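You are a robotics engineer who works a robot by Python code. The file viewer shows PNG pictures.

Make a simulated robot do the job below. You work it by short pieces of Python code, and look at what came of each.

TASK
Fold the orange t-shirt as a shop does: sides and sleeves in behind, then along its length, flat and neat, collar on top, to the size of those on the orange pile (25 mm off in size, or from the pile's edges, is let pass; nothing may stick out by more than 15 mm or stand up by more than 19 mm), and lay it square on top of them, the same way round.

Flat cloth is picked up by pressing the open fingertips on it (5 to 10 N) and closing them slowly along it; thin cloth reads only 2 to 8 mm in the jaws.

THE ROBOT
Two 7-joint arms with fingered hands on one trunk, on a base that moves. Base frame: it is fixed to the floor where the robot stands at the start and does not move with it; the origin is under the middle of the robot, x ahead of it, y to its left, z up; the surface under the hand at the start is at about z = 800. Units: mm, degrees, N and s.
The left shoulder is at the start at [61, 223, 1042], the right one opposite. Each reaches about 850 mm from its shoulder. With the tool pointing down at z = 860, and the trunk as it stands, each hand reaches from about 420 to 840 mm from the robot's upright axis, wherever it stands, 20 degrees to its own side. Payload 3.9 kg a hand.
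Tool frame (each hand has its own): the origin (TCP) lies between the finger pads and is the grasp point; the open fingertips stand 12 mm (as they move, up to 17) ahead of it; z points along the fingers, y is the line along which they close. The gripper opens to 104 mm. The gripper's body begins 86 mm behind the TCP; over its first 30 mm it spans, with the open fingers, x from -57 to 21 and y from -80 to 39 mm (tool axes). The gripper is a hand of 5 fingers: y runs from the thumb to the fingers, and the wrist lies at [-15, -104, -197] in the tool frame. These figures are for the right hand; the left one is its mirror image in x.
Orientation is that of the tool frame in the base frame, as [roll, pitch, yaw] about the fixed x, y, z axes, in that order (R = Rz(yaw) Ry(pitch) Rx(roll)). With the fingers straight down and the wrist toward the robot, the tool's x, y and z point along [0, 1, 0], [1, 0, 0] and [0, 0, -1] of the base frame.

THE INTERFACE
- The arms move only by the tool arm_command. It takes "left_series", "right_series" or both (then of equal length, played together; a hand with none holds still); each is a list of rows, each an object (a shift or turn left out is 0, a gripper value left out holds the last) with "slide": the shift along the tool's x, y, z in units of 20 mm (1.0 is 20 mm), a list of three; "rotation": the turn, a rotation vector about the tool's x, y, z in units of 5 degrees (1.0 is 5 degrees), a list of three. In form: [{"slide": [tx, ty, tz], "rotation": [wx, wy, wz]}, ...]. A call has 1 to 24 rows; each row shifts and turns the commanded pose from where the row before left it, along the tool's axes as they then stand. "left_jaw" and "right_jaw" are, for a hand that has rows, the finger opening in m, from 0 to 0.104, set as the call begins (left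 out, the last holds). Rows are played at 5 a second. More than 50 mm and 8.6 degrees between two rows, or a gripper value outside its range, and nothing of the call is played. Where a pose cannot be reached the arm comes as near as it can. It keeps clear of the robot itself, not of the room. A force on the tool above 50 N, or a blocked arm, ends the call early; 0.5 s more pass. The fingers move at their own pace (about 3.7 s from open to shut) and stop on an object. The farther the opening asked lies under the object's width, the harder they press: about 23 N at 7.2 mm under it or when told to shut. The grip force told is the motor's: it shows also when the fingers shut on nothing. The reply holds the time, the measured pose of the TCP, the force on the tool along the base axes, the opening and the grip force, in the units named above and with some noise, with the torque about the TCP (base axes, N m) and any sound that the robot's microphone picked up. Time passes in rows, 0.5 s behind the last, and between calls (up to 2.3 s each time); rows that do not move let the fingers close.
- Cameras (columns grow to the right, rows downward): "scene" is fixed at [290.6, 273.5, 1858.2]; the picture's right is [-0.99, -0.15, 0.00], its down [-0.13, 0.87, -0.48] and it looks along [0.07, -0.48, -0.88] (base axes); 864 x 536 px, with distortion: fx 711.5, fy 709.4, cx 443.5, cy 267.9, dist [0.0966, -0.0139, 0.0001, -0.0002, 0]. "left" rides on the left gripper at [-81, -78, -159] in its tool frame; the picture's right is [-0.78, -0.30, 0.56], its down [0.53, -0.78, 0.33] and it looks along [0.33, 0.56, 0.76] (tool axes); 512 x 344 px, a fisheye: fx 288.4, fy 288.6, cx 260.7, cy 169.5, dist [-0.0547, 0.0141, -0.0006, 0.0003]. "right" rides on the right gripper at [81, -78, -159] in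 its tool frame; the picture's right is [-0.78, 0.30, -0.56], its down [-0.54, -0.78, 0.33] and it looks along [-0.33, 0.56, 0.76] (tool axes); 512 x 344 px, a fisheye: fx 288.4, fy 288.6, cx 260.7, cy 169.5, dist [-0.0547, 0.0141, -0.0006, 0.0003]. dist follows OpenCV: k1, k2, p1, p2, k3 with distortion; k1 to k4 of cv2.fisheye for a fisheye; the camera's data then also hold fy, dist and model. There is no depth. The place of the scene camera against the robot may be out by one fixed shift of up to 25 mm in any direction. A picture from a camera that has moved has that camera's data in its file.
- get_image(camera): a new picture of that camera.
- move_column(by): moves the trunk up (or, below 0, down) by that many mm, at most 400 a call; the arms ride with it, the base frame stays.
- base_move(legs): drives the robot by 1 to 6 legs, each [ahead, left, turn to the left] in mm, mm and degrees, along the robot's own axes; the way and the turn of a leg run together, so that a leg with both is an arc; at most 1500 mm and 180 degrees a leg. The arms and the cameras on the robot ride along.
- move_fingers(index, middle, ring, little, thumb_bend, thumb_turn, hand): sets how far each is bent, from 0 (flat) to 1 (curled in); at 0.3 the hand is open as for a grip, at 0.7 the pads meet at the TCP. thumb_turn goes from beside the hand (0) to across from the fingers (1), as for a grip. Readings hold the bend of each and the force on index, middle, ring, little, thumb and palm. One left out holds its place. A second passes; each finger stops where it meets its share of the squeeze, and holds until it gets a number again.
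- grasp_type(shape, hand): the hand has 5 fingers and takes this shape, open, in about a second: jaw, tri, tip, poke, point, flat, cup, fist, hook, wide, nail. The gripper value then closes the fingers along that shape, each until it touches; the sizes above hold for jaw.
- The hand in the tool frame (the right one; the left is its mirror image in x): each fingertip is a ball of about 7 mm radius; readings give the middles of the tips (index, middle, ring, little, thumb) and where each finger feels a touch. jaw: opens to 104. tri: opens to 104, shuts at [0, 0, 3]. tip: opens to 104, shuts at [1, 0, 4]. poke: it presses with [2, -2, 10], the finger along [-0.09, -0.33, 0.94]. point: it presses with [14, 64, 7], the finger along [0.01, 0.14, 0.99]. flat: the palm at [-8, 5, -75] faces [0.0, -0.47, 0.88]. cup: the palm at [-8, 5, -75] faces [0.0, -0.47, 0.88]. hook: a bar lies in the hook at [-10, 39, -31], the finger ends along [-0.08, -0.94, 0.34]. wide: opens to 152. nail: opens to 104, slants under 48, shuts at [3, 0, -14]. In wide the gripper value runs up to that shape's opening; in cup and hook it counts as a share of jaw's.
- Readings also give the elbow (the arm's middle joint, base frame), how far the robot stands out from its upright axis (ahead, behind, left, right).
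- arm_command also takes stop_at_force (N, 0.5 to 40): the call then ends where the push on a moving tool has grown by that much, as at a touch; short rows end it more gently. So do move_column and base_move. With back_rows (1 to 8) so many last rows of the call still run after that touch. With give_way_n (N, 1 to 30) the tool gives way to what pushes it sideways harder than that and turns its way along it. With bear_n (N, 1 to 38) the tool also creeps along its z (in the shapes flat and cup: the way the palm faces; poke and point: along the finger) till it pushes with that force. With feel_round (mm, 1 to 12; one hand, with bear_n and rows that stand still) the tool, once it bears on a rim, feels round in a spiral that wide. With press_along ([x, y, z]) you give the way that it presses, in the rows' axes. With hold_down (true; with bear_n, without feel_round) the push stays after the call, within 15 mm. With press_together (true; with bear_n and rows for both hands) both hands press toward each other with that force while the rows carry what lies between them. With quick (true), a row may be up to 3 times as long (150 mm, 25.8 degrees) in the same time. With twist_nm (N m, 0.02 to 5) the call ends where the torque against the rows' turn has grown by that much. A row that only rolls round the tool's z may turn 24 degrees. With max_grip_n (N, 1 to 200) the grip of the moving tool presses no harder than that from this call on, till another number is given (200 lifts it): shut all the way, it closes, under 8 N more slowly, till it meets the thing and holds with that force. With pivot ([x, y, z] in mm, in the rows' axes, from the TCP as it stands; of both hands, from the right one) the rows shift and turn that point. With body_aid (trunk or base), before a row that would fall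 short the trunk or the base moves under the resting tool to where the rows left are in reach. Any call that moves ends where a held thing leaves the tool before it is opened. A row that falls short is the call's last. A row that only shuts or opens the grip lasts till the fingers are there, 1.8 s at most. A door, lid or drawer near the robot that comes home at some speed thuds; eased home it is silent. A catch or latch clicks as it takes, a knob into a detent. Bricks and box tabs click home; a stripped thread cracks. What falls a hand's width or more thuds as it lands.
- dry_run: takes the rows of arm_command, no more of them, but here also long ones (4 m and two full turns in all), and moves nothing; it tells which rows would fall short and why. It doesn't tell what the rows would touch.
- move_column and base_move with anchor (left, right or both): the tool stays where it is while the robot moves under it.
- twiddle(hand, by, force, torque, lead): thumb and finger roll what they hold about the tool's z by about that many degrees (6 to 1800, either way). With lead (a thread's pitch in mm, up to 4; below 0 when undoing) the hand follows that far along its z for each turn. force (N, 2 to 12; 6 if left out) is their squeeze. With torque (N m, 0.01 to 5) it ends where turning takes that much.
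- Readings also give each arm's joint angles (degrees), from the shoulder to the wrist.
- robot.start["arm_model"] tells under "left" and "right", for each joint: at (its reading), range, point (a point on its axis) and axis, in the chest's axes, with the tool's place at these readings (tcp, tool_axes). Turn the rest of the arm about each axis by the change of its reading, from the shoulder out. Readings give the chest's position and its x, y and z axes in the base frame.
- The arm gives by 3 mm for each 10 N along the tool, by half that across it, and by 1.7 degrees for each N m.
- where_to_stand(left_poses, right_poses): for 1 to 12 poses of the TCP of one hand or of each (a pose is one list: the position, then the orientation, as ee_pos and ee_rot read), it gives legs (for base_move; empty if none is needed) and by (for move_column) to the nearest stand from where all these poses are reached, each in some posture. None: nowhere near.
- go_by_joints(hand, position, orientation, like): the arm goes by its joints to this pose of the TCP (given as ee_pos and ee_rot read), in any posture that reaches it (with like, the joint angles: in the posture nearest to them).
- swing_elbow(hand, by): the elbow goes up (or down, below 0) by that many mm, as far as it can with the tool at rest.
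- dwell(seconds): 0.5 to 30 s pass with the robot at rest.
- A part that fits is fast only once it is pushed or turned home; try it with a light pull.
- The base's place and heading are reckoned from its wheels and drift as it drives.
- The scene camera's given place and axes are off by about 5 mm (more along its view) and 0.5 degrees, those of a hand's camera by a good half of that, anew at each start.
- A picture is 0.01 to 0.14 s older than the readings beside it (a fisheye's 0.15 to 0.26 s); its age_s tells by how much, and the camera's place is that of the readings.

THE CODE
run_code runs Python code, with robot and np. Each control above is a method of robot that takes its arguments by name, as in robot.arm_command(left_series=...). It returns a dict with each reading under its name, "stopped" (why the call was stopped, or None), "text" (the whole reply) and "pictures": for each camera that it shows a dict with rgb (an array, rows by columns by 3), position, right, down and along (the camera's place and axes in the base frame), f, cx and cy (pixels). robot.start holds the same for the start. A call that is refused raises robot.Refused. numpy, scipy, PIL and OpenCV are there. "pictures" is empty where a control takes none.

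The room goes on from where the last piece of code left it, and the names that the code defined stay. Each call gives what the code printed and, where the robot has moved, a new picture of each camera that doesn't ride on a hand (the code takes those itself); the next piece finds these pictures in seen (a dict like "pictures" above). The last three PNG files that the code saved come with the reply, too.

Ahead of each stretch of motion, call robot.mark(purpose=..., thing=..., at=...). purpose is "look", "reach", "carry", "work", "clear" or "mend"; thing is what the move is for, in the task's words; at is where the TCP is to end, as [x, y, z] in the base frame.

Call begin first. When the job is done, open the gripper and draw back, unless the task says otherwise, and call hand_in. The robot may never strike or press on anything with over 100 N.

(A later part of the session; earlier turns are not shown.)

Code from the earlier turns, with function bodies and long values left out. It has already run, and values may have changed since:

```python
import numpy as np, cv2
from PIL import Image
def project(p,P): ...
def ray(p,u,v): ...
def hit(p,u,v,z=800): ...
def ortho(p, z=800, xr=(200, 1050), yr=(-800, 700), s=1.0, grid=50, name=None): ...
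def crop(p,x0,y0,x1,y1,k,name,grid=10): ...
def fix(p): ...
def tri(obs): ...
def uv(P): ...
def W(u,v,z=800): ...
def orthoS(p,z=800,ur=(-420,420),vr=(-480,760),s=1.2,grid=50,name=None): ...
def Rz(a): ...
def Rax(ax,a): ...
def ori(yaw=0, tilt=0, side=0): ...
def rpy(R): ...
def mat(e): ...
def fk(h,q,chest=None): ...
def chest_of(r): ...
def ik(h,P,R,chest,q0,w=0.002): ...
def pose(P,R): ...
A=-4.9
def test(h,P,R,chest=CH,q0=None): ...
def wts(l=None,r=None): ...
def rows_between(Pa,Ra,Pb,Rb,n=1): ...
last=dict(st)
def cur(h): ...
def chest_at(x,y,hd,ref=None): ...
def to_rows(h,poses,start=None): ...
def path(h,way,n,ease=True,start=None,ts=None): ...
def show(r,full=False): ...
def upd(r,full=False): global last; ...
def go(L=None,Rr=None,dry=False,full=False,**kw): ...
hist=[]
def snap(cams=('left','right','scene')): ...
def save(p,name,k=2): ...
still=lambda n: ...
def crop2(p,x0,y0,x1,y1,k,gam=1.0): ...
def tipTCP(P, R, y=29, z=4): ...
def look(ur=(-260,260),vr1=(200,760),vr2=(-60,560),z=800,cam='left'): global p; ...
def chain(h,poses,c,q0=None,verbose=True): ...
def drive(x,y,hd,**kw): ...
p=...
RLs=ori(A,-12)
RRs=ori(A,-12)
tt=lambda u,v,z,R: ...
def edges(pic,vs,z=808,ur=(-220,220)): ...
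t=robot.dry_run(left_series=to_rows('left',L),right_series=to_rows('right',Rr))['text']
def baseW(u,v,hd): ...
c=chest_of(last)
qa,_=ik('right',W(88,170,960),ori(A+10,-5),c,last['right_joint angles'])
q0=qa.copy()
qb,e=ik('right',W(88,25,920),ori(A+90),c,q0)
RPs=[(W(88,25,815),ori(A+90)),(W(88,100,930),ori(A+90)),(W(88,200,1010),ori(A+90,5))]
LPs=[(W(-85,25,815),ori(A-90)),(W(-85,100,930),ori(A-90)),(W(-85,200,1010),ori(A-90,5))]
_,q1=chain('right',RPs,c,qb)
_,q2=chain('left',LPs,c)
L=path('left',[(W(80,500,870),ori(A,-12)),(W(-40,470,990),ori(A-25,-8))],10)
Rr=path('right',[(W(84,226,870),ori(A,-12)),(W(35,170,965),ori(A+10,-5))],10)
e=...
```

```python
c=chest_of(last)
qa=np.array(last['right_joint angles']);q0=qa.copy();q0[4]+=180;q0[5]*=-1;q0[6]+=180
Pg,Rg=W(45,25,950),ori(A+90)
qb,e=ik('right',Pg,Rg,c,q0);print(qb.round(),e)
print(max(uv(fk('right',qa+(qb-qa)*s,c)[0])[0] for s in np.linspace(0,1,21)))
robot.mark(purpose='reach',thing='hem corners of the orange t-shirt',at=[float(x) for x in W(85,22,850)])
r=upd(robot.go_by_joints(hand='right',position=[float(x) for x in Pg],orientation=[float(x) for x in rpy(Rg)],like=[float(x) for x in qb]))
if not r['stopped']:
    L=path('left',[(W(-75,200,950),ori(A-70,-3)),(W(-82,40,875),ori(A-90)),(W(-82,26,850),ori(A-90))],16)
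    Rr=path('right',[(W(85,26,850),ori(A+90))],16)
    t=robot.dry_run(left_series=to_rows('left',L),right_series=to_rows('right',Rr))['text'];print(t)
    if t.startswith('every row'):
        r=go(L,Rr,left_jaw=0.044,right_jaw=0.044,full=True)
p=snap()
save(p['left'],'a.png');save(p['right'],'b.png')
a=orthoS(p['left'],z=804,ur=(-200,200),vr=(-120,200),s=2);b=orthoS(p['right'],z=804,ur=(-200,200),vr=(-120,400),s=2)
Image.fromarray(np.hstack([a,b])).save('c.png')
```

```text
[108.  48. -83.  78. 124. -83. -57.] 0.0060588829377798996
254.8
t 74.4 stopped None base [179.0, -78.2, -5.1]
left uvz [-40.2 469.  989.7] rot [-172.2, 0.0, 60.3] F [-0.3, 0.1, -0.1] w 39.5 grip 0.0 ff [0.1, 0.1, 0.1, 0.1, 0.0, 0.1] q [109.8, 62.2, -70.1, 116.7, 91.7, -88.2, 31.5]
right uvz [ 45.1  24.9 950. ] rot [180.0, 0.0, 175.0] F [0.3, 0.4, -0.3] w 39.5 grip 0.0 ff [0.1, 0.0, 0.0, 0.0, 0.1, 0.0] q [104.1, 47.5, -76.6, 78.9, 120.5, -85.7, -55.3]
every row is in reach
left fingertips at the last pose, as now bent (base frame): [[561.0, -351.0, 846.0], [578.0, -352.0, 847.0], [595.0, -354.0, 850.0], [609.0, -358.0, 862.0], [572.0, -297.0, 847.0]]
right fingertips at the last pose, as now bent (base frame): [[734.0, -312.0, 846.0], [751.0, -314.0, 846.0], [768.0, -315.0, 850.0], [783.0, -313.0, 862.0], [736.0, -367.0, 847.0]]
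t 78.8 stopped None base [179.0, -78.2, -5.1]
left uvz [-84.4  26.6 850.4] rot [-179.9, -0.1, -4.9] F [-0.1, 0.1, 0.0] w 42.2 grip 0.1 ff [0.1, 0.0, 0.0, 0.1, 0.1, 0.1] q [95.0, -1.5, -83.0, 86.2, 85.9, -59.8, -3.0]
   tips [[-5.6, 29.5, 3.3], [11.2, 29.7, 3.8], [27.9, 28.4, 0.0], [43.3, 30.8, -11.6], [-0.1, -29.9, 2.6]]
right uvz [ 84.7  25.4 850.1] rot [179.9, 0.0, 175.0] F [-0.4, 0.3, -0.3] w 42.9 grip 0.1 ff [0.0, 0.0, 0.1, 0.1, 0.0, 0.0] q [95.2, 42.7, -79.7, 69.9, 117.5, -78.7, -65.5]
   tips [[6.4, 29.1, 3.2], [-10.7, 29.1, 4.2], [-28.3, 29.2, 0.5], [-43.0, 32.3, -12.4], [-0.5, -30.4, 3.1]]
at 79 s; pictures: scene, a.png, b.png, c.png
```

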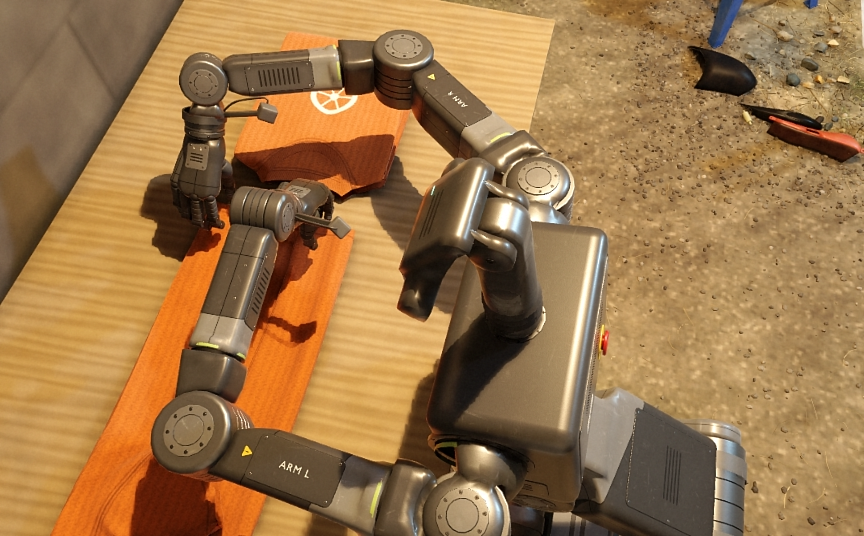

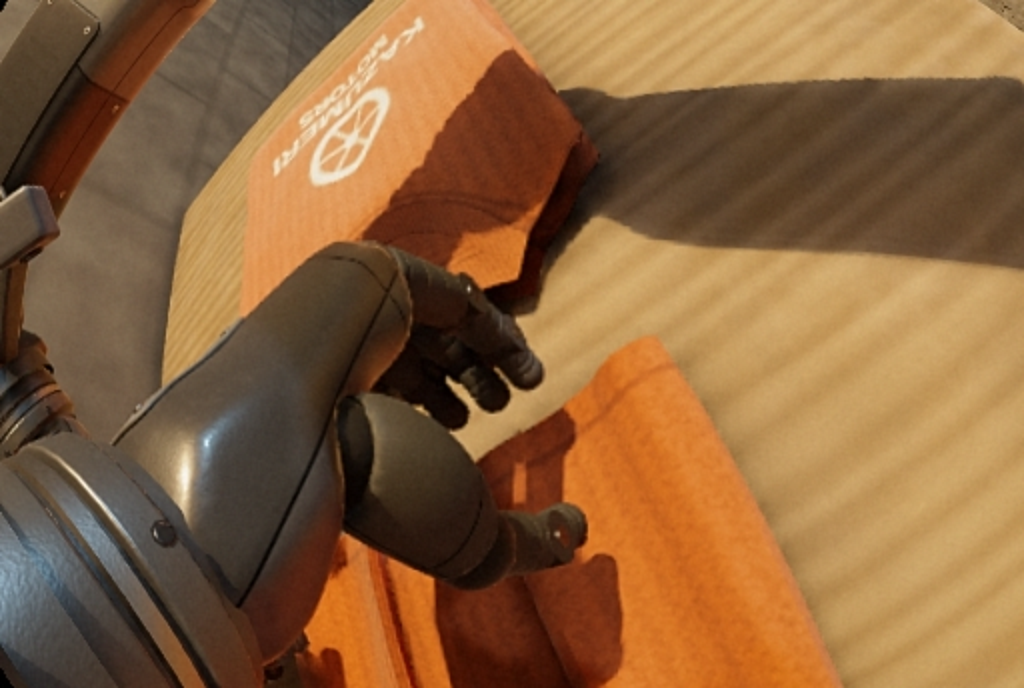

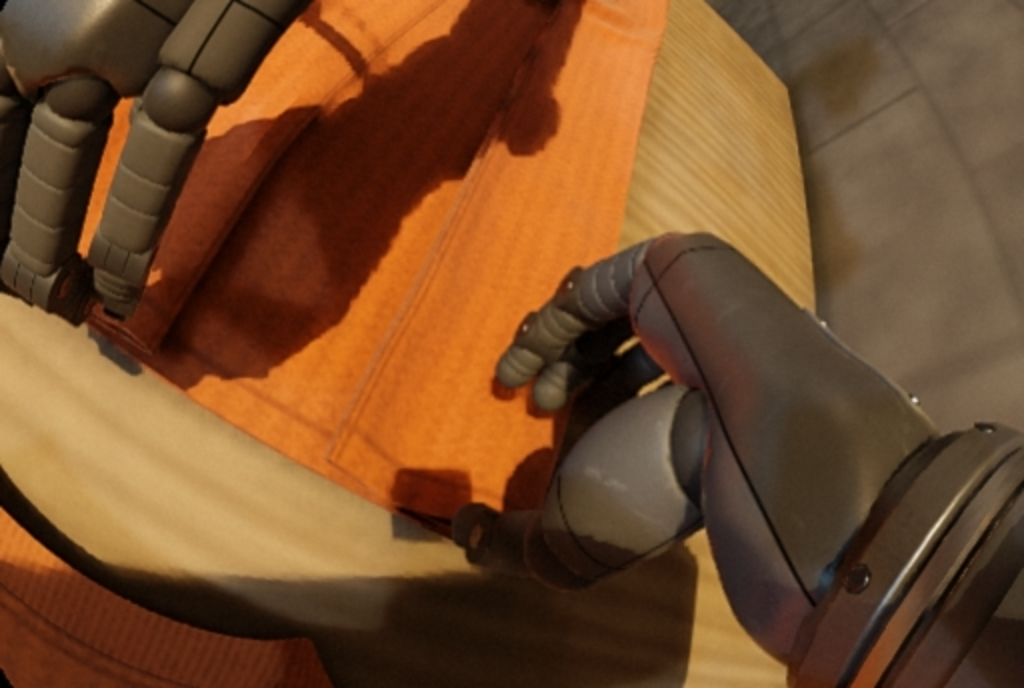

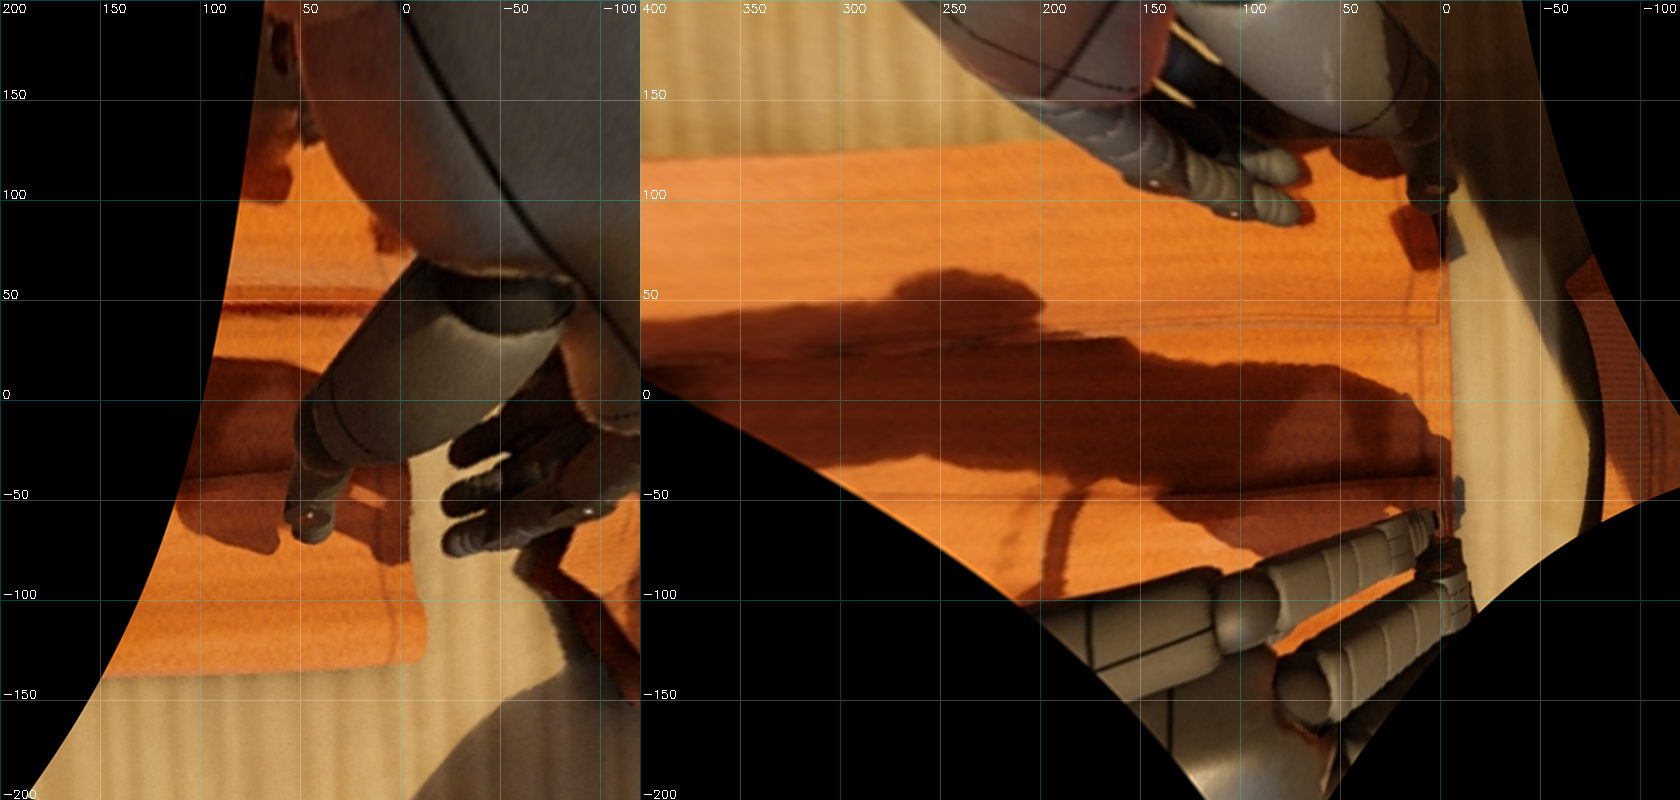

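```python
robot.mark(purpose='reach',thing='hem corners of the orange t-shirt',at=[float(x) for x in W(-86,30,815)])
L=path('left',[(W(-87,30,820),ori(A-90))],4);Rr=path('right',[(W(86,30,820),ori(A+90))],4)
r=go(L,Rr)
r=upd(robot.arm_command(left_series=still(7),right_series=still(7),bear_n=8))
print(r['left_torque'],r['right_torque'])
if min(r['left_ft_force'][2],r['right_ft_force'][2])>4.5:
    robot.mark(purpose='work',thing='pinch the hem of the orange t-shirt',at=[float(x) for x in W(-86,50,815)])
    mk=lambda d,n,m:[{'slide':[0,d/20,0],'rotation':[0,0,0]} for _ in range(n)]+still(m)
    r=upd(robot.arm_command(left_series=mk(-2.8,7,4),right_series=mk(2.8,7,4),left_jaw=0.0,right_jaw=0.0,bear_n=8),True)
    p0=snap(('left','right'))
    robot.mark(purpose='work',thing='fold the orange t-shirt along its length',at=[float(x) for x in W(-86,70,875)])
    L=path('left',[(W(-87,54,840),ori(A-90)),(W(-87,70,875),ori(A-90))],5);Rr=path('right',[(W(86,54,840),ori(A+90)),(W(86,70,875),ori(A+90))],5)
    r=go(L,Rr)
p=snap()
Image.fromarray(np.hstack([crop2(p0['left'],0,0,512,344,2),crop2(p0['right'],0,0,512,344,2)])).save('a.png')
save(p['left'],'b.png');save(p['right'],'c.png')
```

```text
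t 80.0 stopped None base [179.0, -78.2, -5.1]
left uvz [-87.3  30.3 819.8] rot [-180.0, 0.5, -5.0] F [-0.2, 0.1, 0.4] w 42.2 grip 0.0 ff [0.0, 0.0, 0.0, 0.0, 0.1, 0.1] q [91.8, -0.7, -84.9, 86.9, 83.6, -57.7, -3.3]
right uvz [ 86.3  30.2 820.4] rot [179.9, 0.0, 175.0] F [0.2, 0.1, -0.1] w 42.9 grip 0.0 ff [0.0, 0.0, 0.1, 0.1, 0.0, 0.0] q [92.0, 42.0, -79.6, 69.5, 116.2, -76.3, -67.0]
t 82.1 stopped None base [179.0, -78.3, -5.1]
left uvz [-86.8  29.6 815.1] rot [179.6, 0.3, -4.9] F [-0.2, 0.5, 7.4] w 45.2 grip 0.1 ff [0.0, 0.1, 0.0, 0.0, 0.0, 0.0] q [91.0, -0.6, -85.1, 86.7, 83.1, -57.0, -3.7]
right uvz [ 86.5  30.2 814.7] rot [179.6, 0.0, 175.2] F [-0.2, -1.3, 8.4] w 43.7 grip 0.0 ff [0.0, 0.0, 0.0, 0.0, 0.1, 0.1] q [91.1, 41.6, -79.3, 68.6, 116.2, -76.2, -68.0]
[-0.18, -0.02, 0.05] [0.13, -0.02, 0.0]
t 84.8 stopped None base [179.0, -78.2, -5.1]
left uvz [-87.1  49.4 815.8] rot [179.9, 0.3, -5.0] F [-0.9, 1.3, 7.5] w 0.0 grip 22.9 ff [0.0, 0.0, 0.0, 0.0, 0.0, 0.1] q [90.9, 2.6, -84.8, 90.1, 83.1, -57.6, -3.6]
   tips [[-0.7, 6.3, 3.9], [10.8, 5.8, 3.5], [27.5, 0.3, 0.0], [43.3, 1.6, -11.8], [2.3, -10.5, 4.3]]
right uvz [ 85.9  49.9 815.1] rot [180.0, 0.2, 175.3] F [-0.5, -1.0, 7.8] w 0.0 grip 22.9 ff [0.0, 0.0, 0.0, 0.0, 0.1, 0.0] q [91.1, 40.1, -79.4, 70.0, 114.9, -74.9, -65.4]
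   tips [[5.1, 1.9, 4.5], [-11.3, 3.3, 3.9], [-28.2, 0.3, 0.2], [-43.0, 2.2, -10.6], [-1.5, -14.2, 3.3]]
t 86.5 stopped None base [179.0, -78.2, -5.1]
left uvz [-86.7  70.5 871.2] rot [-179.9, -0.1, -5.0] F [-0.4, 0.1, -0.2] w 0.0 grip 22.8 ff [0.0, 0.0, 0.0, 0.0, 0.0, 0.0] q [95.6, 5.7, -80.0, 94.4, 87.0, -62.9, -2.0]
right uvz [ 86.6  69.2 870.5] rot [180.0, -0.1, 175.3] F [0.0, 0.1, -0.7] w 0.0 grip 22.6 ff [0.0, 0.0, 0.0, 0.0, 0.0, 0.1] q [95.9, 38.3, -77.2, 70.9, 114.9, -79.1, -59.4]
at 86 s; pictures: scene, b.png, c.png
```

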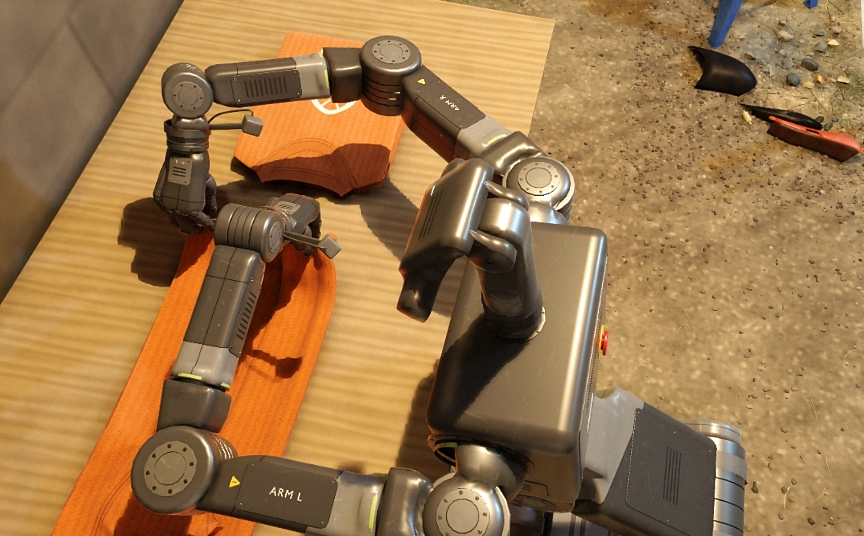

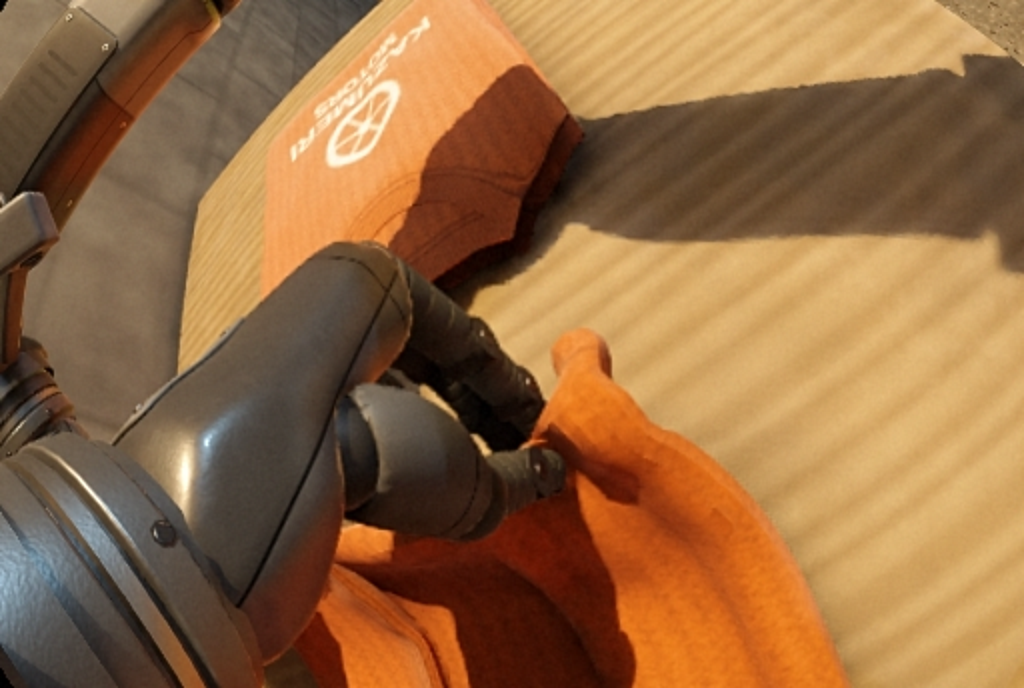

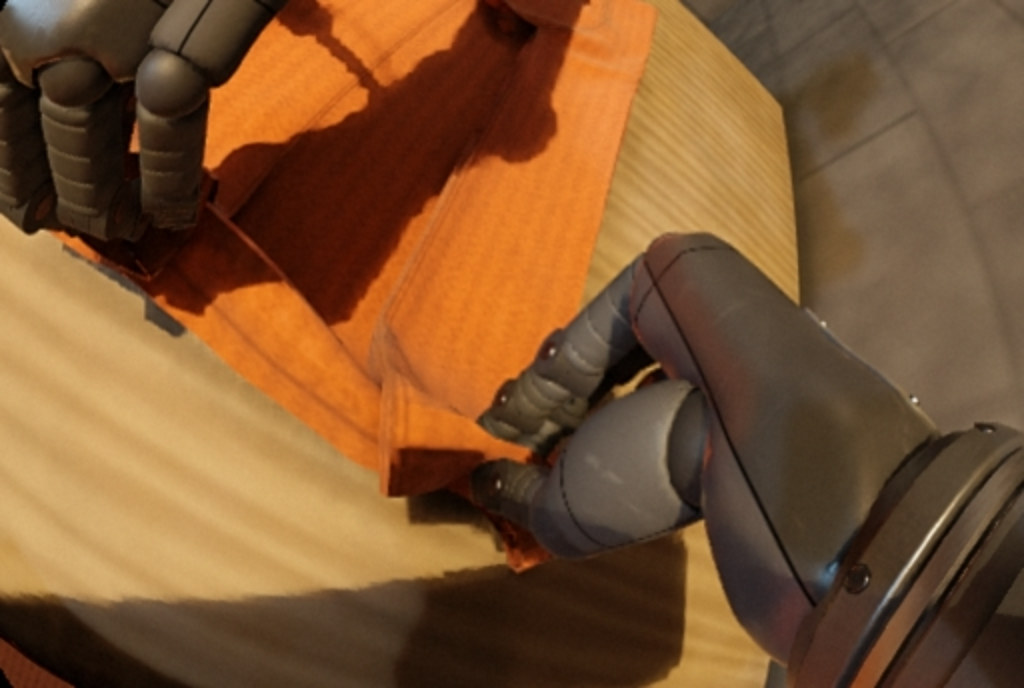

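```python
Image.fromarray(np.vstack([crop2(p0['right'],0,60,320,320,4,0.6),crop2(p['right'],0,60,320,320,4,0.6)])).save('a1.png')
Image.fromarray(np.hstack([crop2(p0['left'],140,130,400,344,4,0.6),crop2(p['left'],140,130,400,344,4,0.6)])).save('b1.png')
Image.fromarray(crop2(p['scene'],100,170,380,330,6,0.6)).save('c1.png')
```

```text
at 86 s; pictures: c1.png
```

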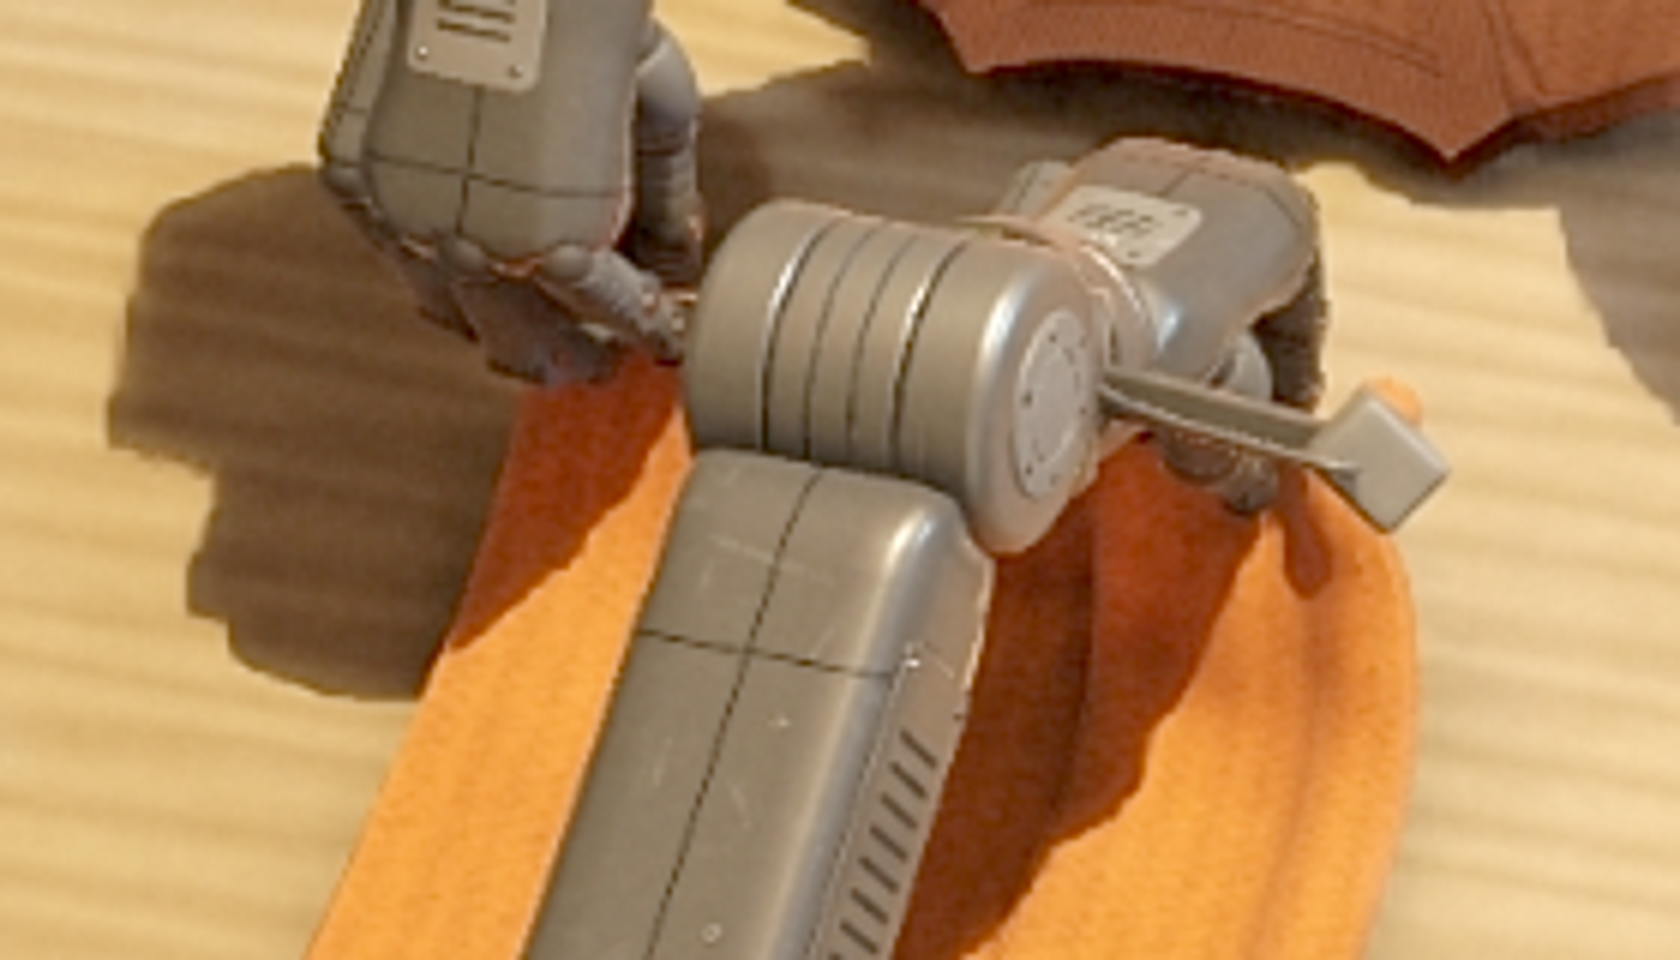

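View /workdir/runs/start0/a1.png

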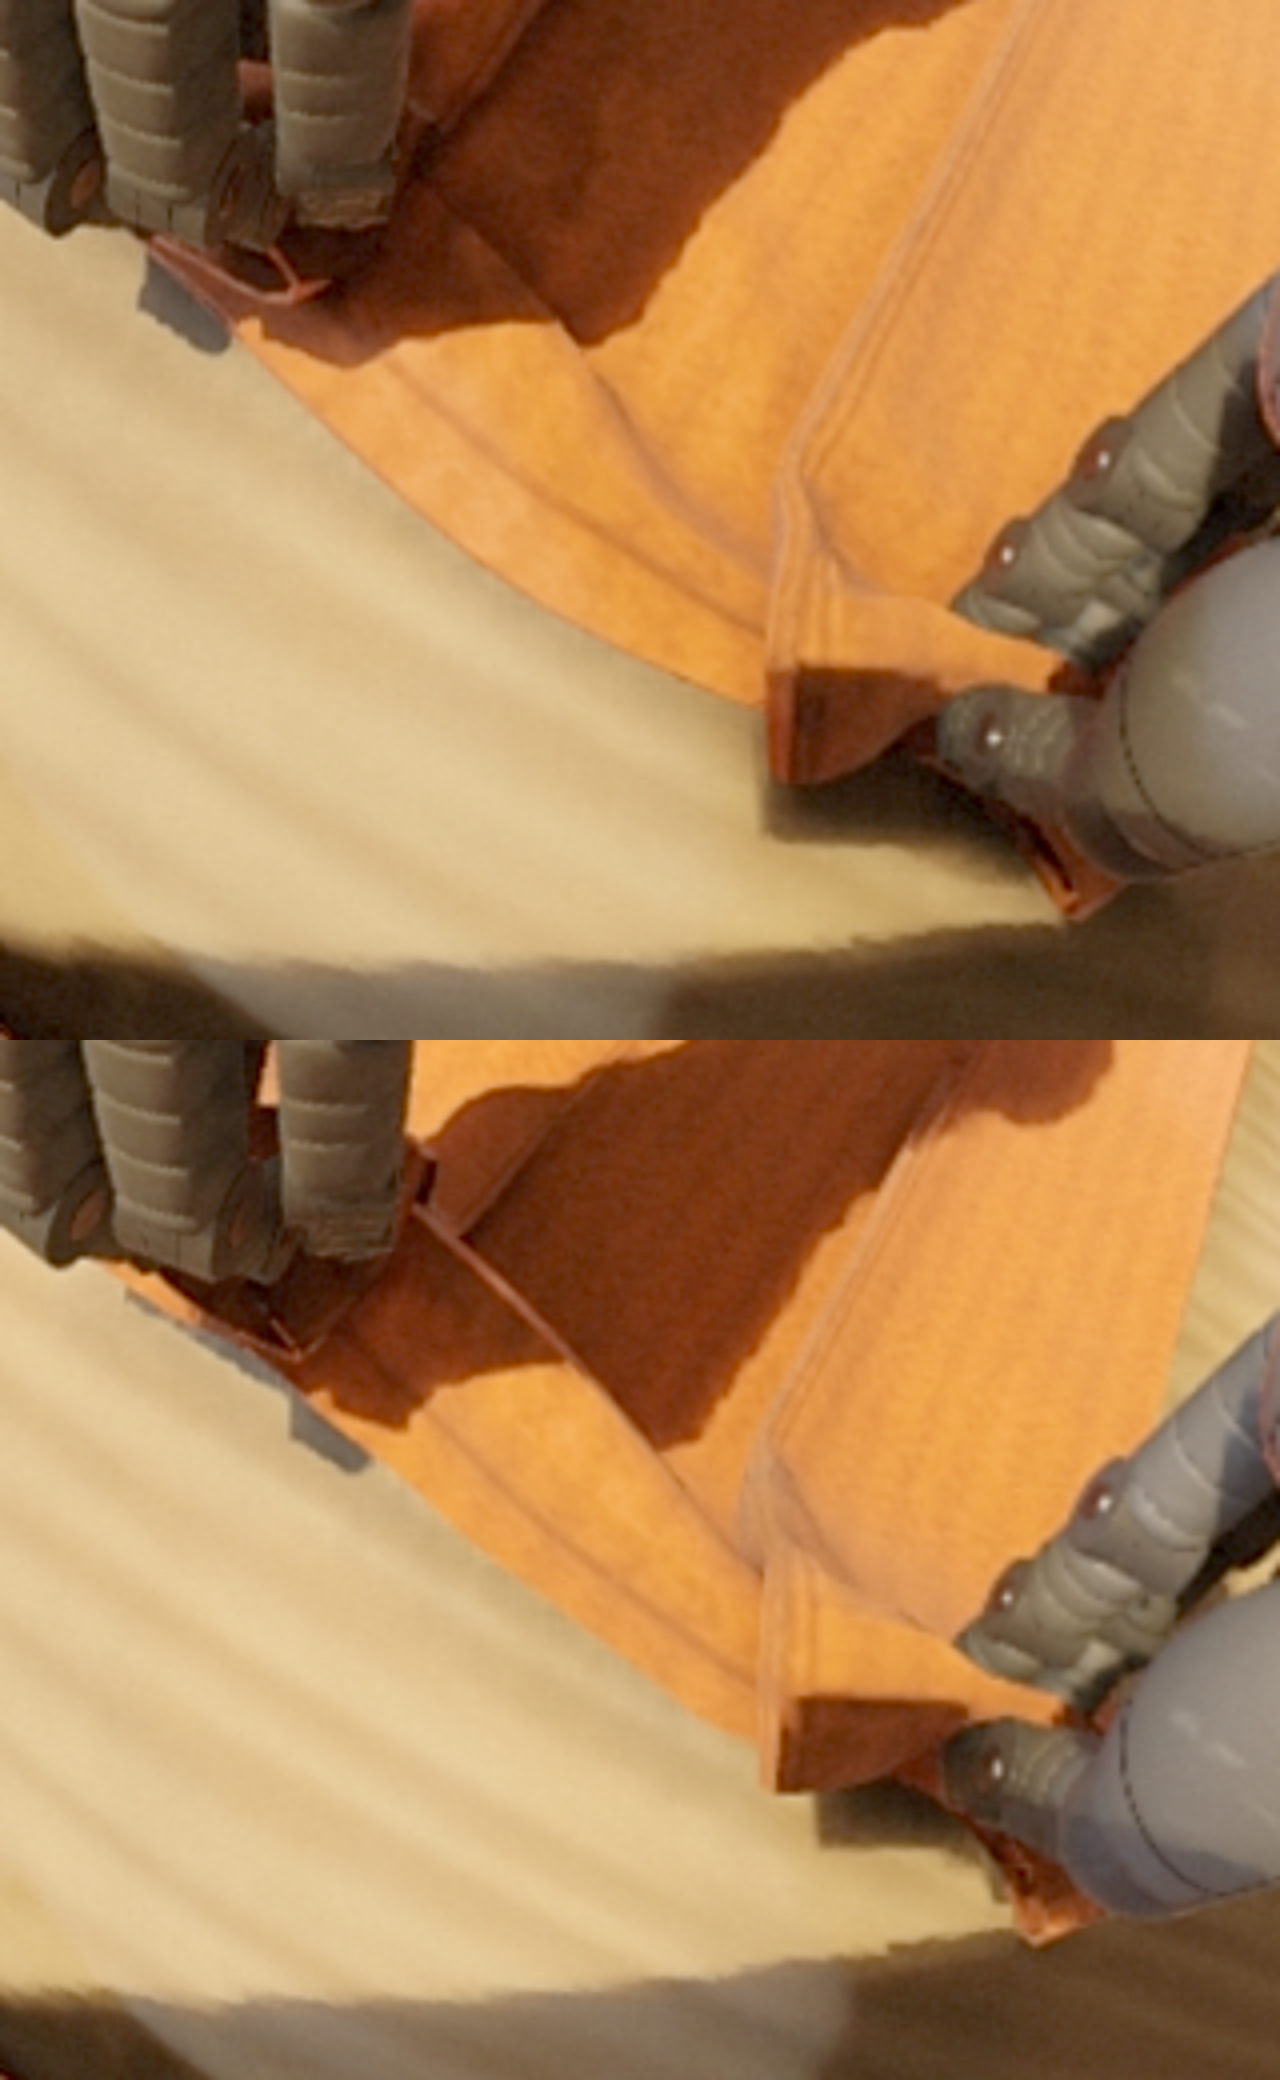

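View /workdir/runs/start0/b1.png

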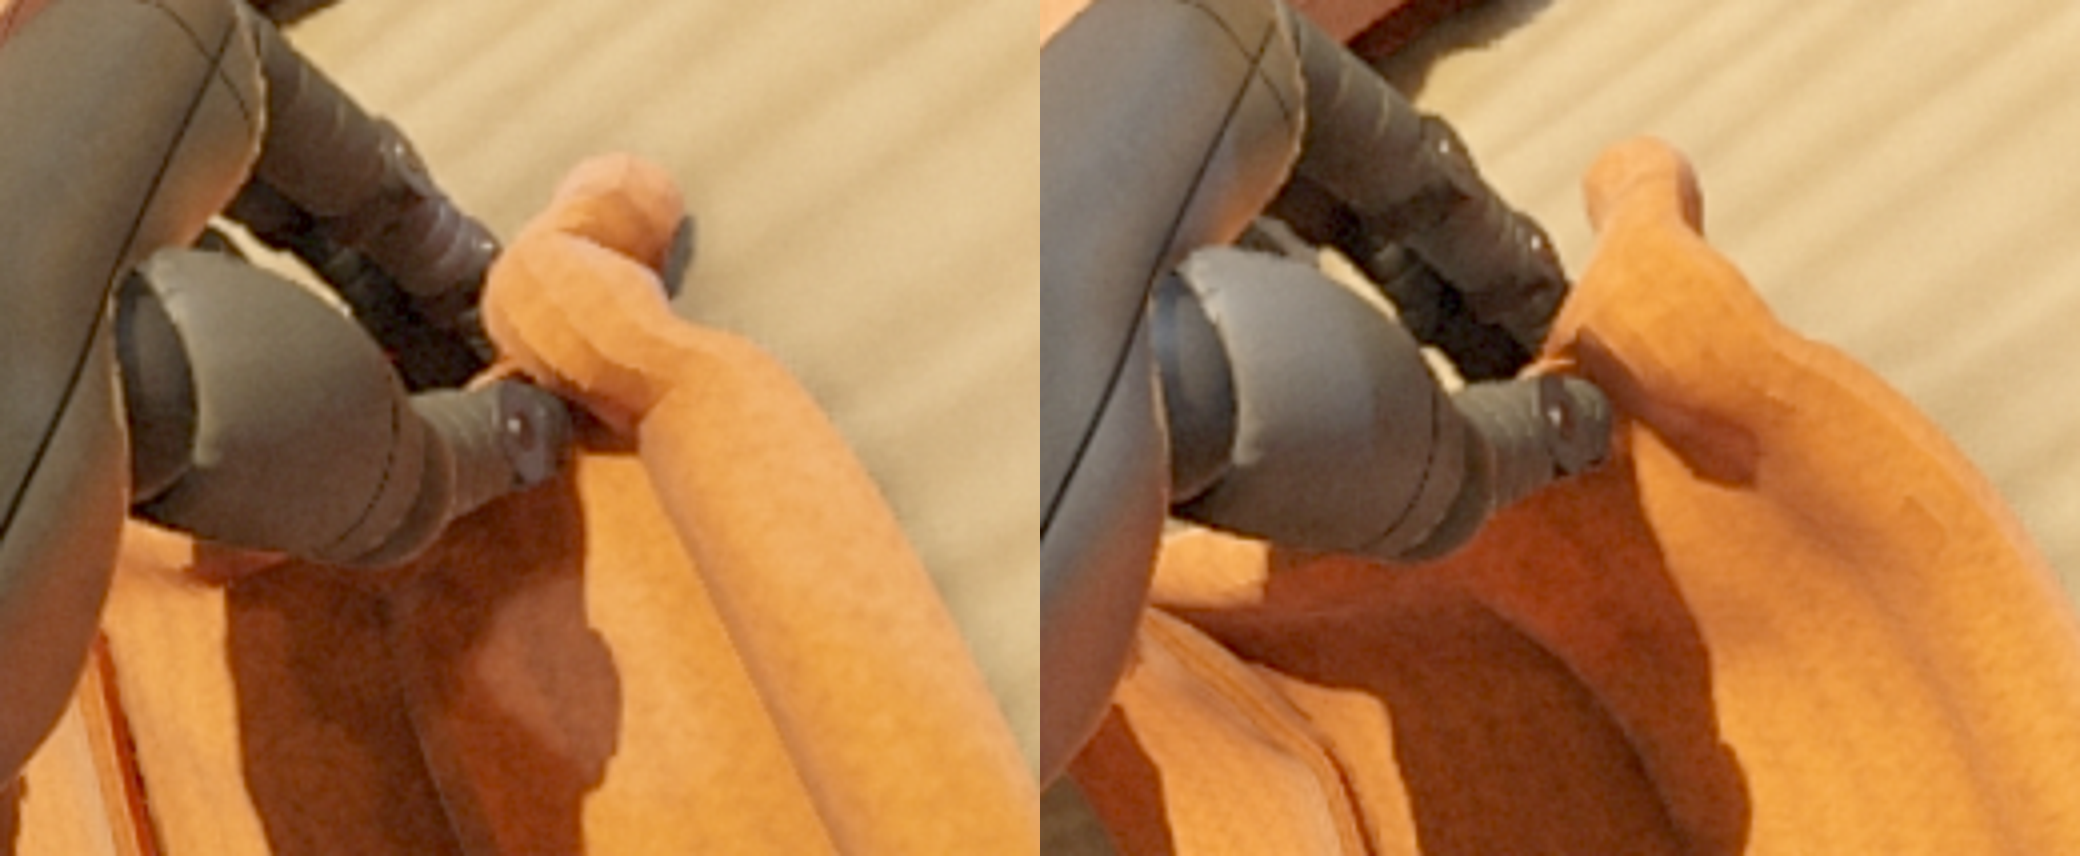

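```python
robot.mark(purpose='work',thing='fold the orange t-shirt along its length',at=[float(x) for x in W(-87,330,1045)])
L=path('left',[(W(-87,130,945),ori(A-90)),(W(-87,230,1020),ori(A-90,2)),(W(-87,330,1045),ori(A-90,4))],18)
Rr=path('right',[(W(87,130,945),ori(A+90)),(W(87,230,1020),ori(A+90)),(W(87,330,1045),ori(A+90))],18)
t=robot.dry_run(left_series=to_rows('left',L),right_series=to_rows('right',Rr))['text'];print(t)
c2=chest_at(*baseW(-480,395,20))
chain('left',[L[-1]],c2);chain('right',[Rr[-1]],c2)
if t.startswith('every row'):
    r=go(L,Rr)
    r=drive(*baseW(-480,395,20),anchor='both')
    look(vr1=(100,760))
```

```text
every row is in reach
left fingertips at the last pose, as now bent (base frame): [[588.0, -30.0, 1040.0], [602.0, -29.0, 1040.0], [621.0, -25.0, 1044.0], [635.0, -27.0, 1056.0], [594.0, -14.0, 1039.0]]
right fingertips at the last pose, as now bent (base frame): [[762.0, -32.0, 1041.0], [778.0, -32.0, 1041.0], [795.0, -38.0, 1045.0], [810.0, -37.0, 1057.0], [767.0, -49.0, 1042.0]]
    l [ -87.  330. 1045.] [108.  -4. -63.  83. 107. -78. -17.] 0.0 [ 532.  348. 1094.]
    r [  87.  330. 1045.] [110.  55. -68.  86. 115. -90. -31.] 0.0 [ 583. -321. 1086.]
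t 91.4 stopped None base [179.0, -78.2, -5.1]
left uvz [ -86.2  330.5 1044.1] rot [176.0, 0.1, -4.9] F [0.0, 0.2, -0.5] w 0.0 grip 23.2 ff [0.1, 0.1, 0.1, 0.0, 0.1, 0.1] q [103.2, 43.6, -56.6, 107.4, 118.0, -84.0, -17.5]
right uvz [  88.4  331.9 1044.5] rot [-179.9, -0.2, 174.8] F [0.1, 0.4, -0.6] w 0.0 grip 23.5 ff [0.0, 0.0, 0.0, 0.0, 0.0, 0.0] q [117.3, -2.4, -79.6, 38.4, 119.9, -83.0, -44.2]
t 95.4 stopped None base [207.3, 76.2, 15.9]
left uvz [ -86.6  333.5 1043.8] rot [175.7, 0.0, -3.8] F [-0.4, 0.0, -0.4] w 0.0 grip 23.4 ff [0.0, 0.0, 0.0, 0.0, 0.0, 0.0] q [109.6, -3.2, -65.2, 83.7, 110.1, -75.5, -17.8]
right uvz [  87.6  338.3 1044.5] rot [-179.9, 0.0, 175.9] F [0.1, 0.5, -0.4] w 0.0 grip 22.8 ff [0.0, 0.0, 0.0, 0.1, 0.0, 0.0] q [116.3, 55.8, -76.6, 85.7, 119.2, -86.6, -32.6]
at 96 s; pictures: scene, a.png, b.png, c.png
```

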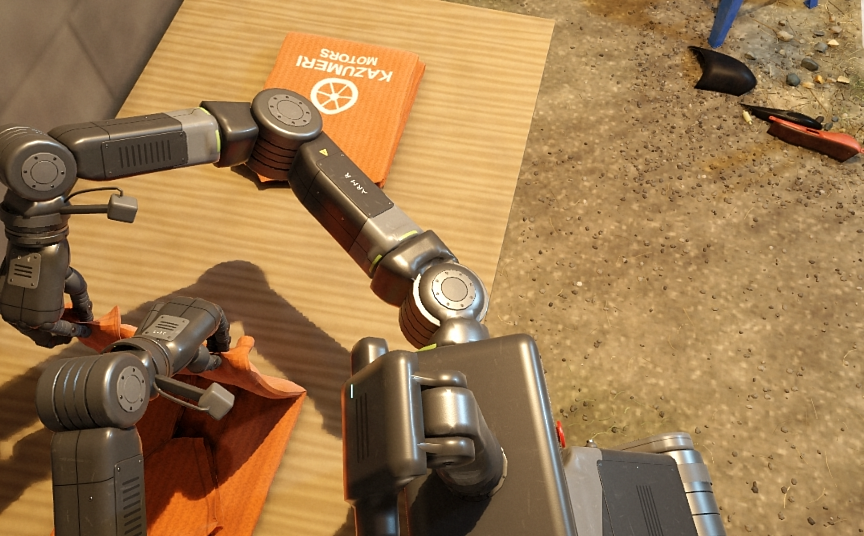

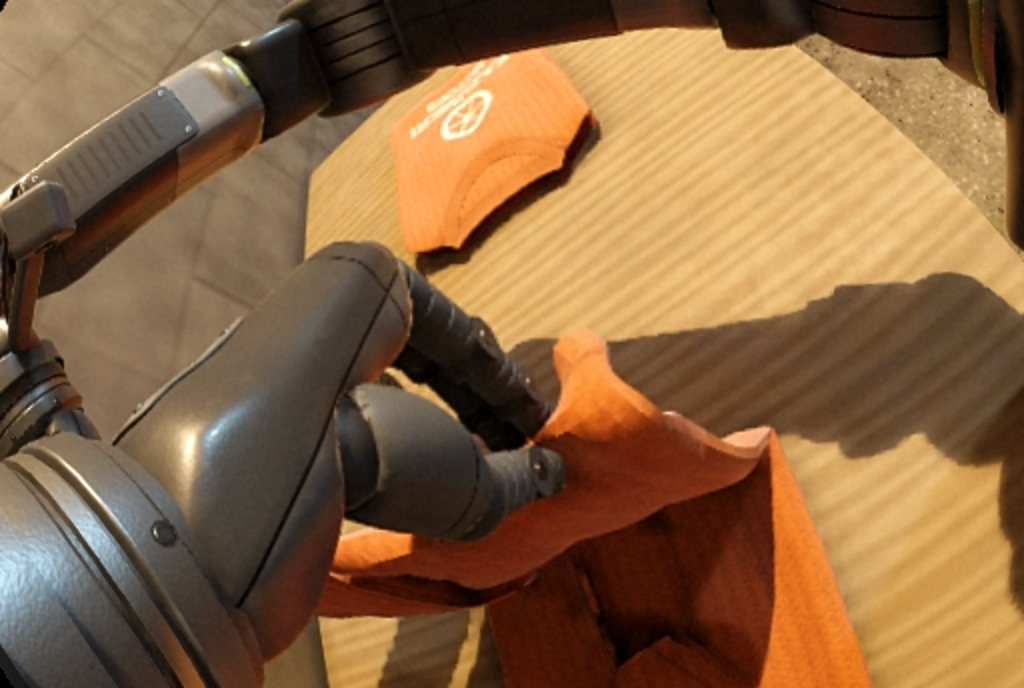

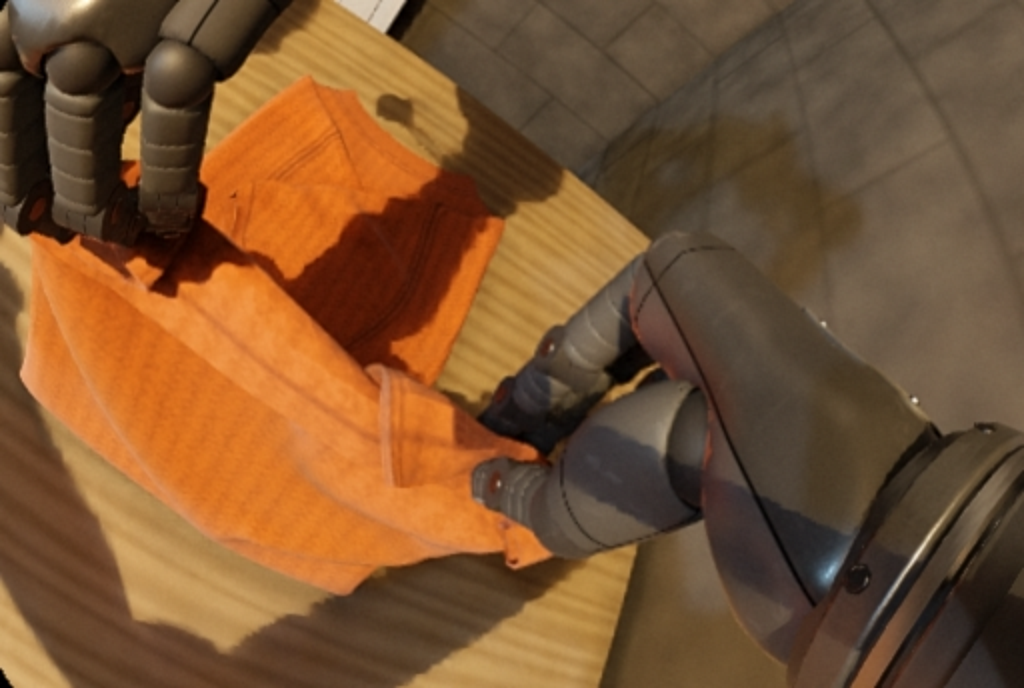

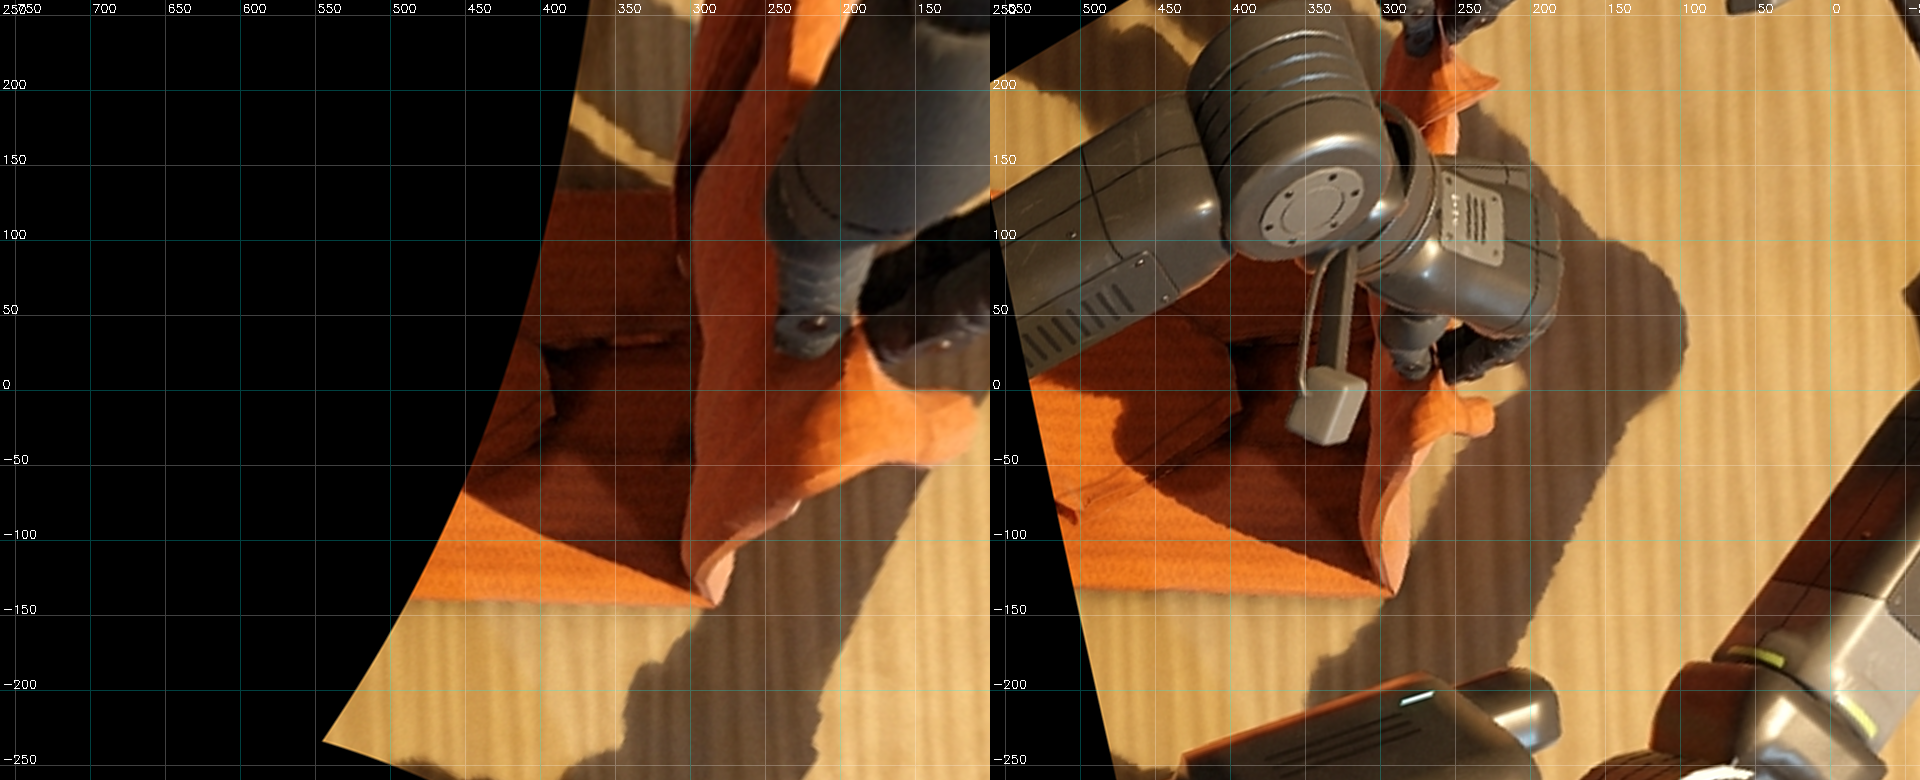

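```python
orthoS(p['right'],z=803,ur=(-200,200),vr=(400,820),s=2.2,name='a.png')
orthoS(p['left'],z=830,ur=(-200,200),vr=(-460,20),s=2.2,name='b.png')
h=hist[-4]
orthoS(h['left'],z=830,ur=(-200,200),vr=(-460,20),s=2.2,name='c.png')
print(uv(h['left']['position']),uv(p['left']['position']))
```

```text
[-165.3  104.7 1010.8] [-169.1  421.9 1198.2]
at 96 s; pictures: a.png, b.png, c.png
```

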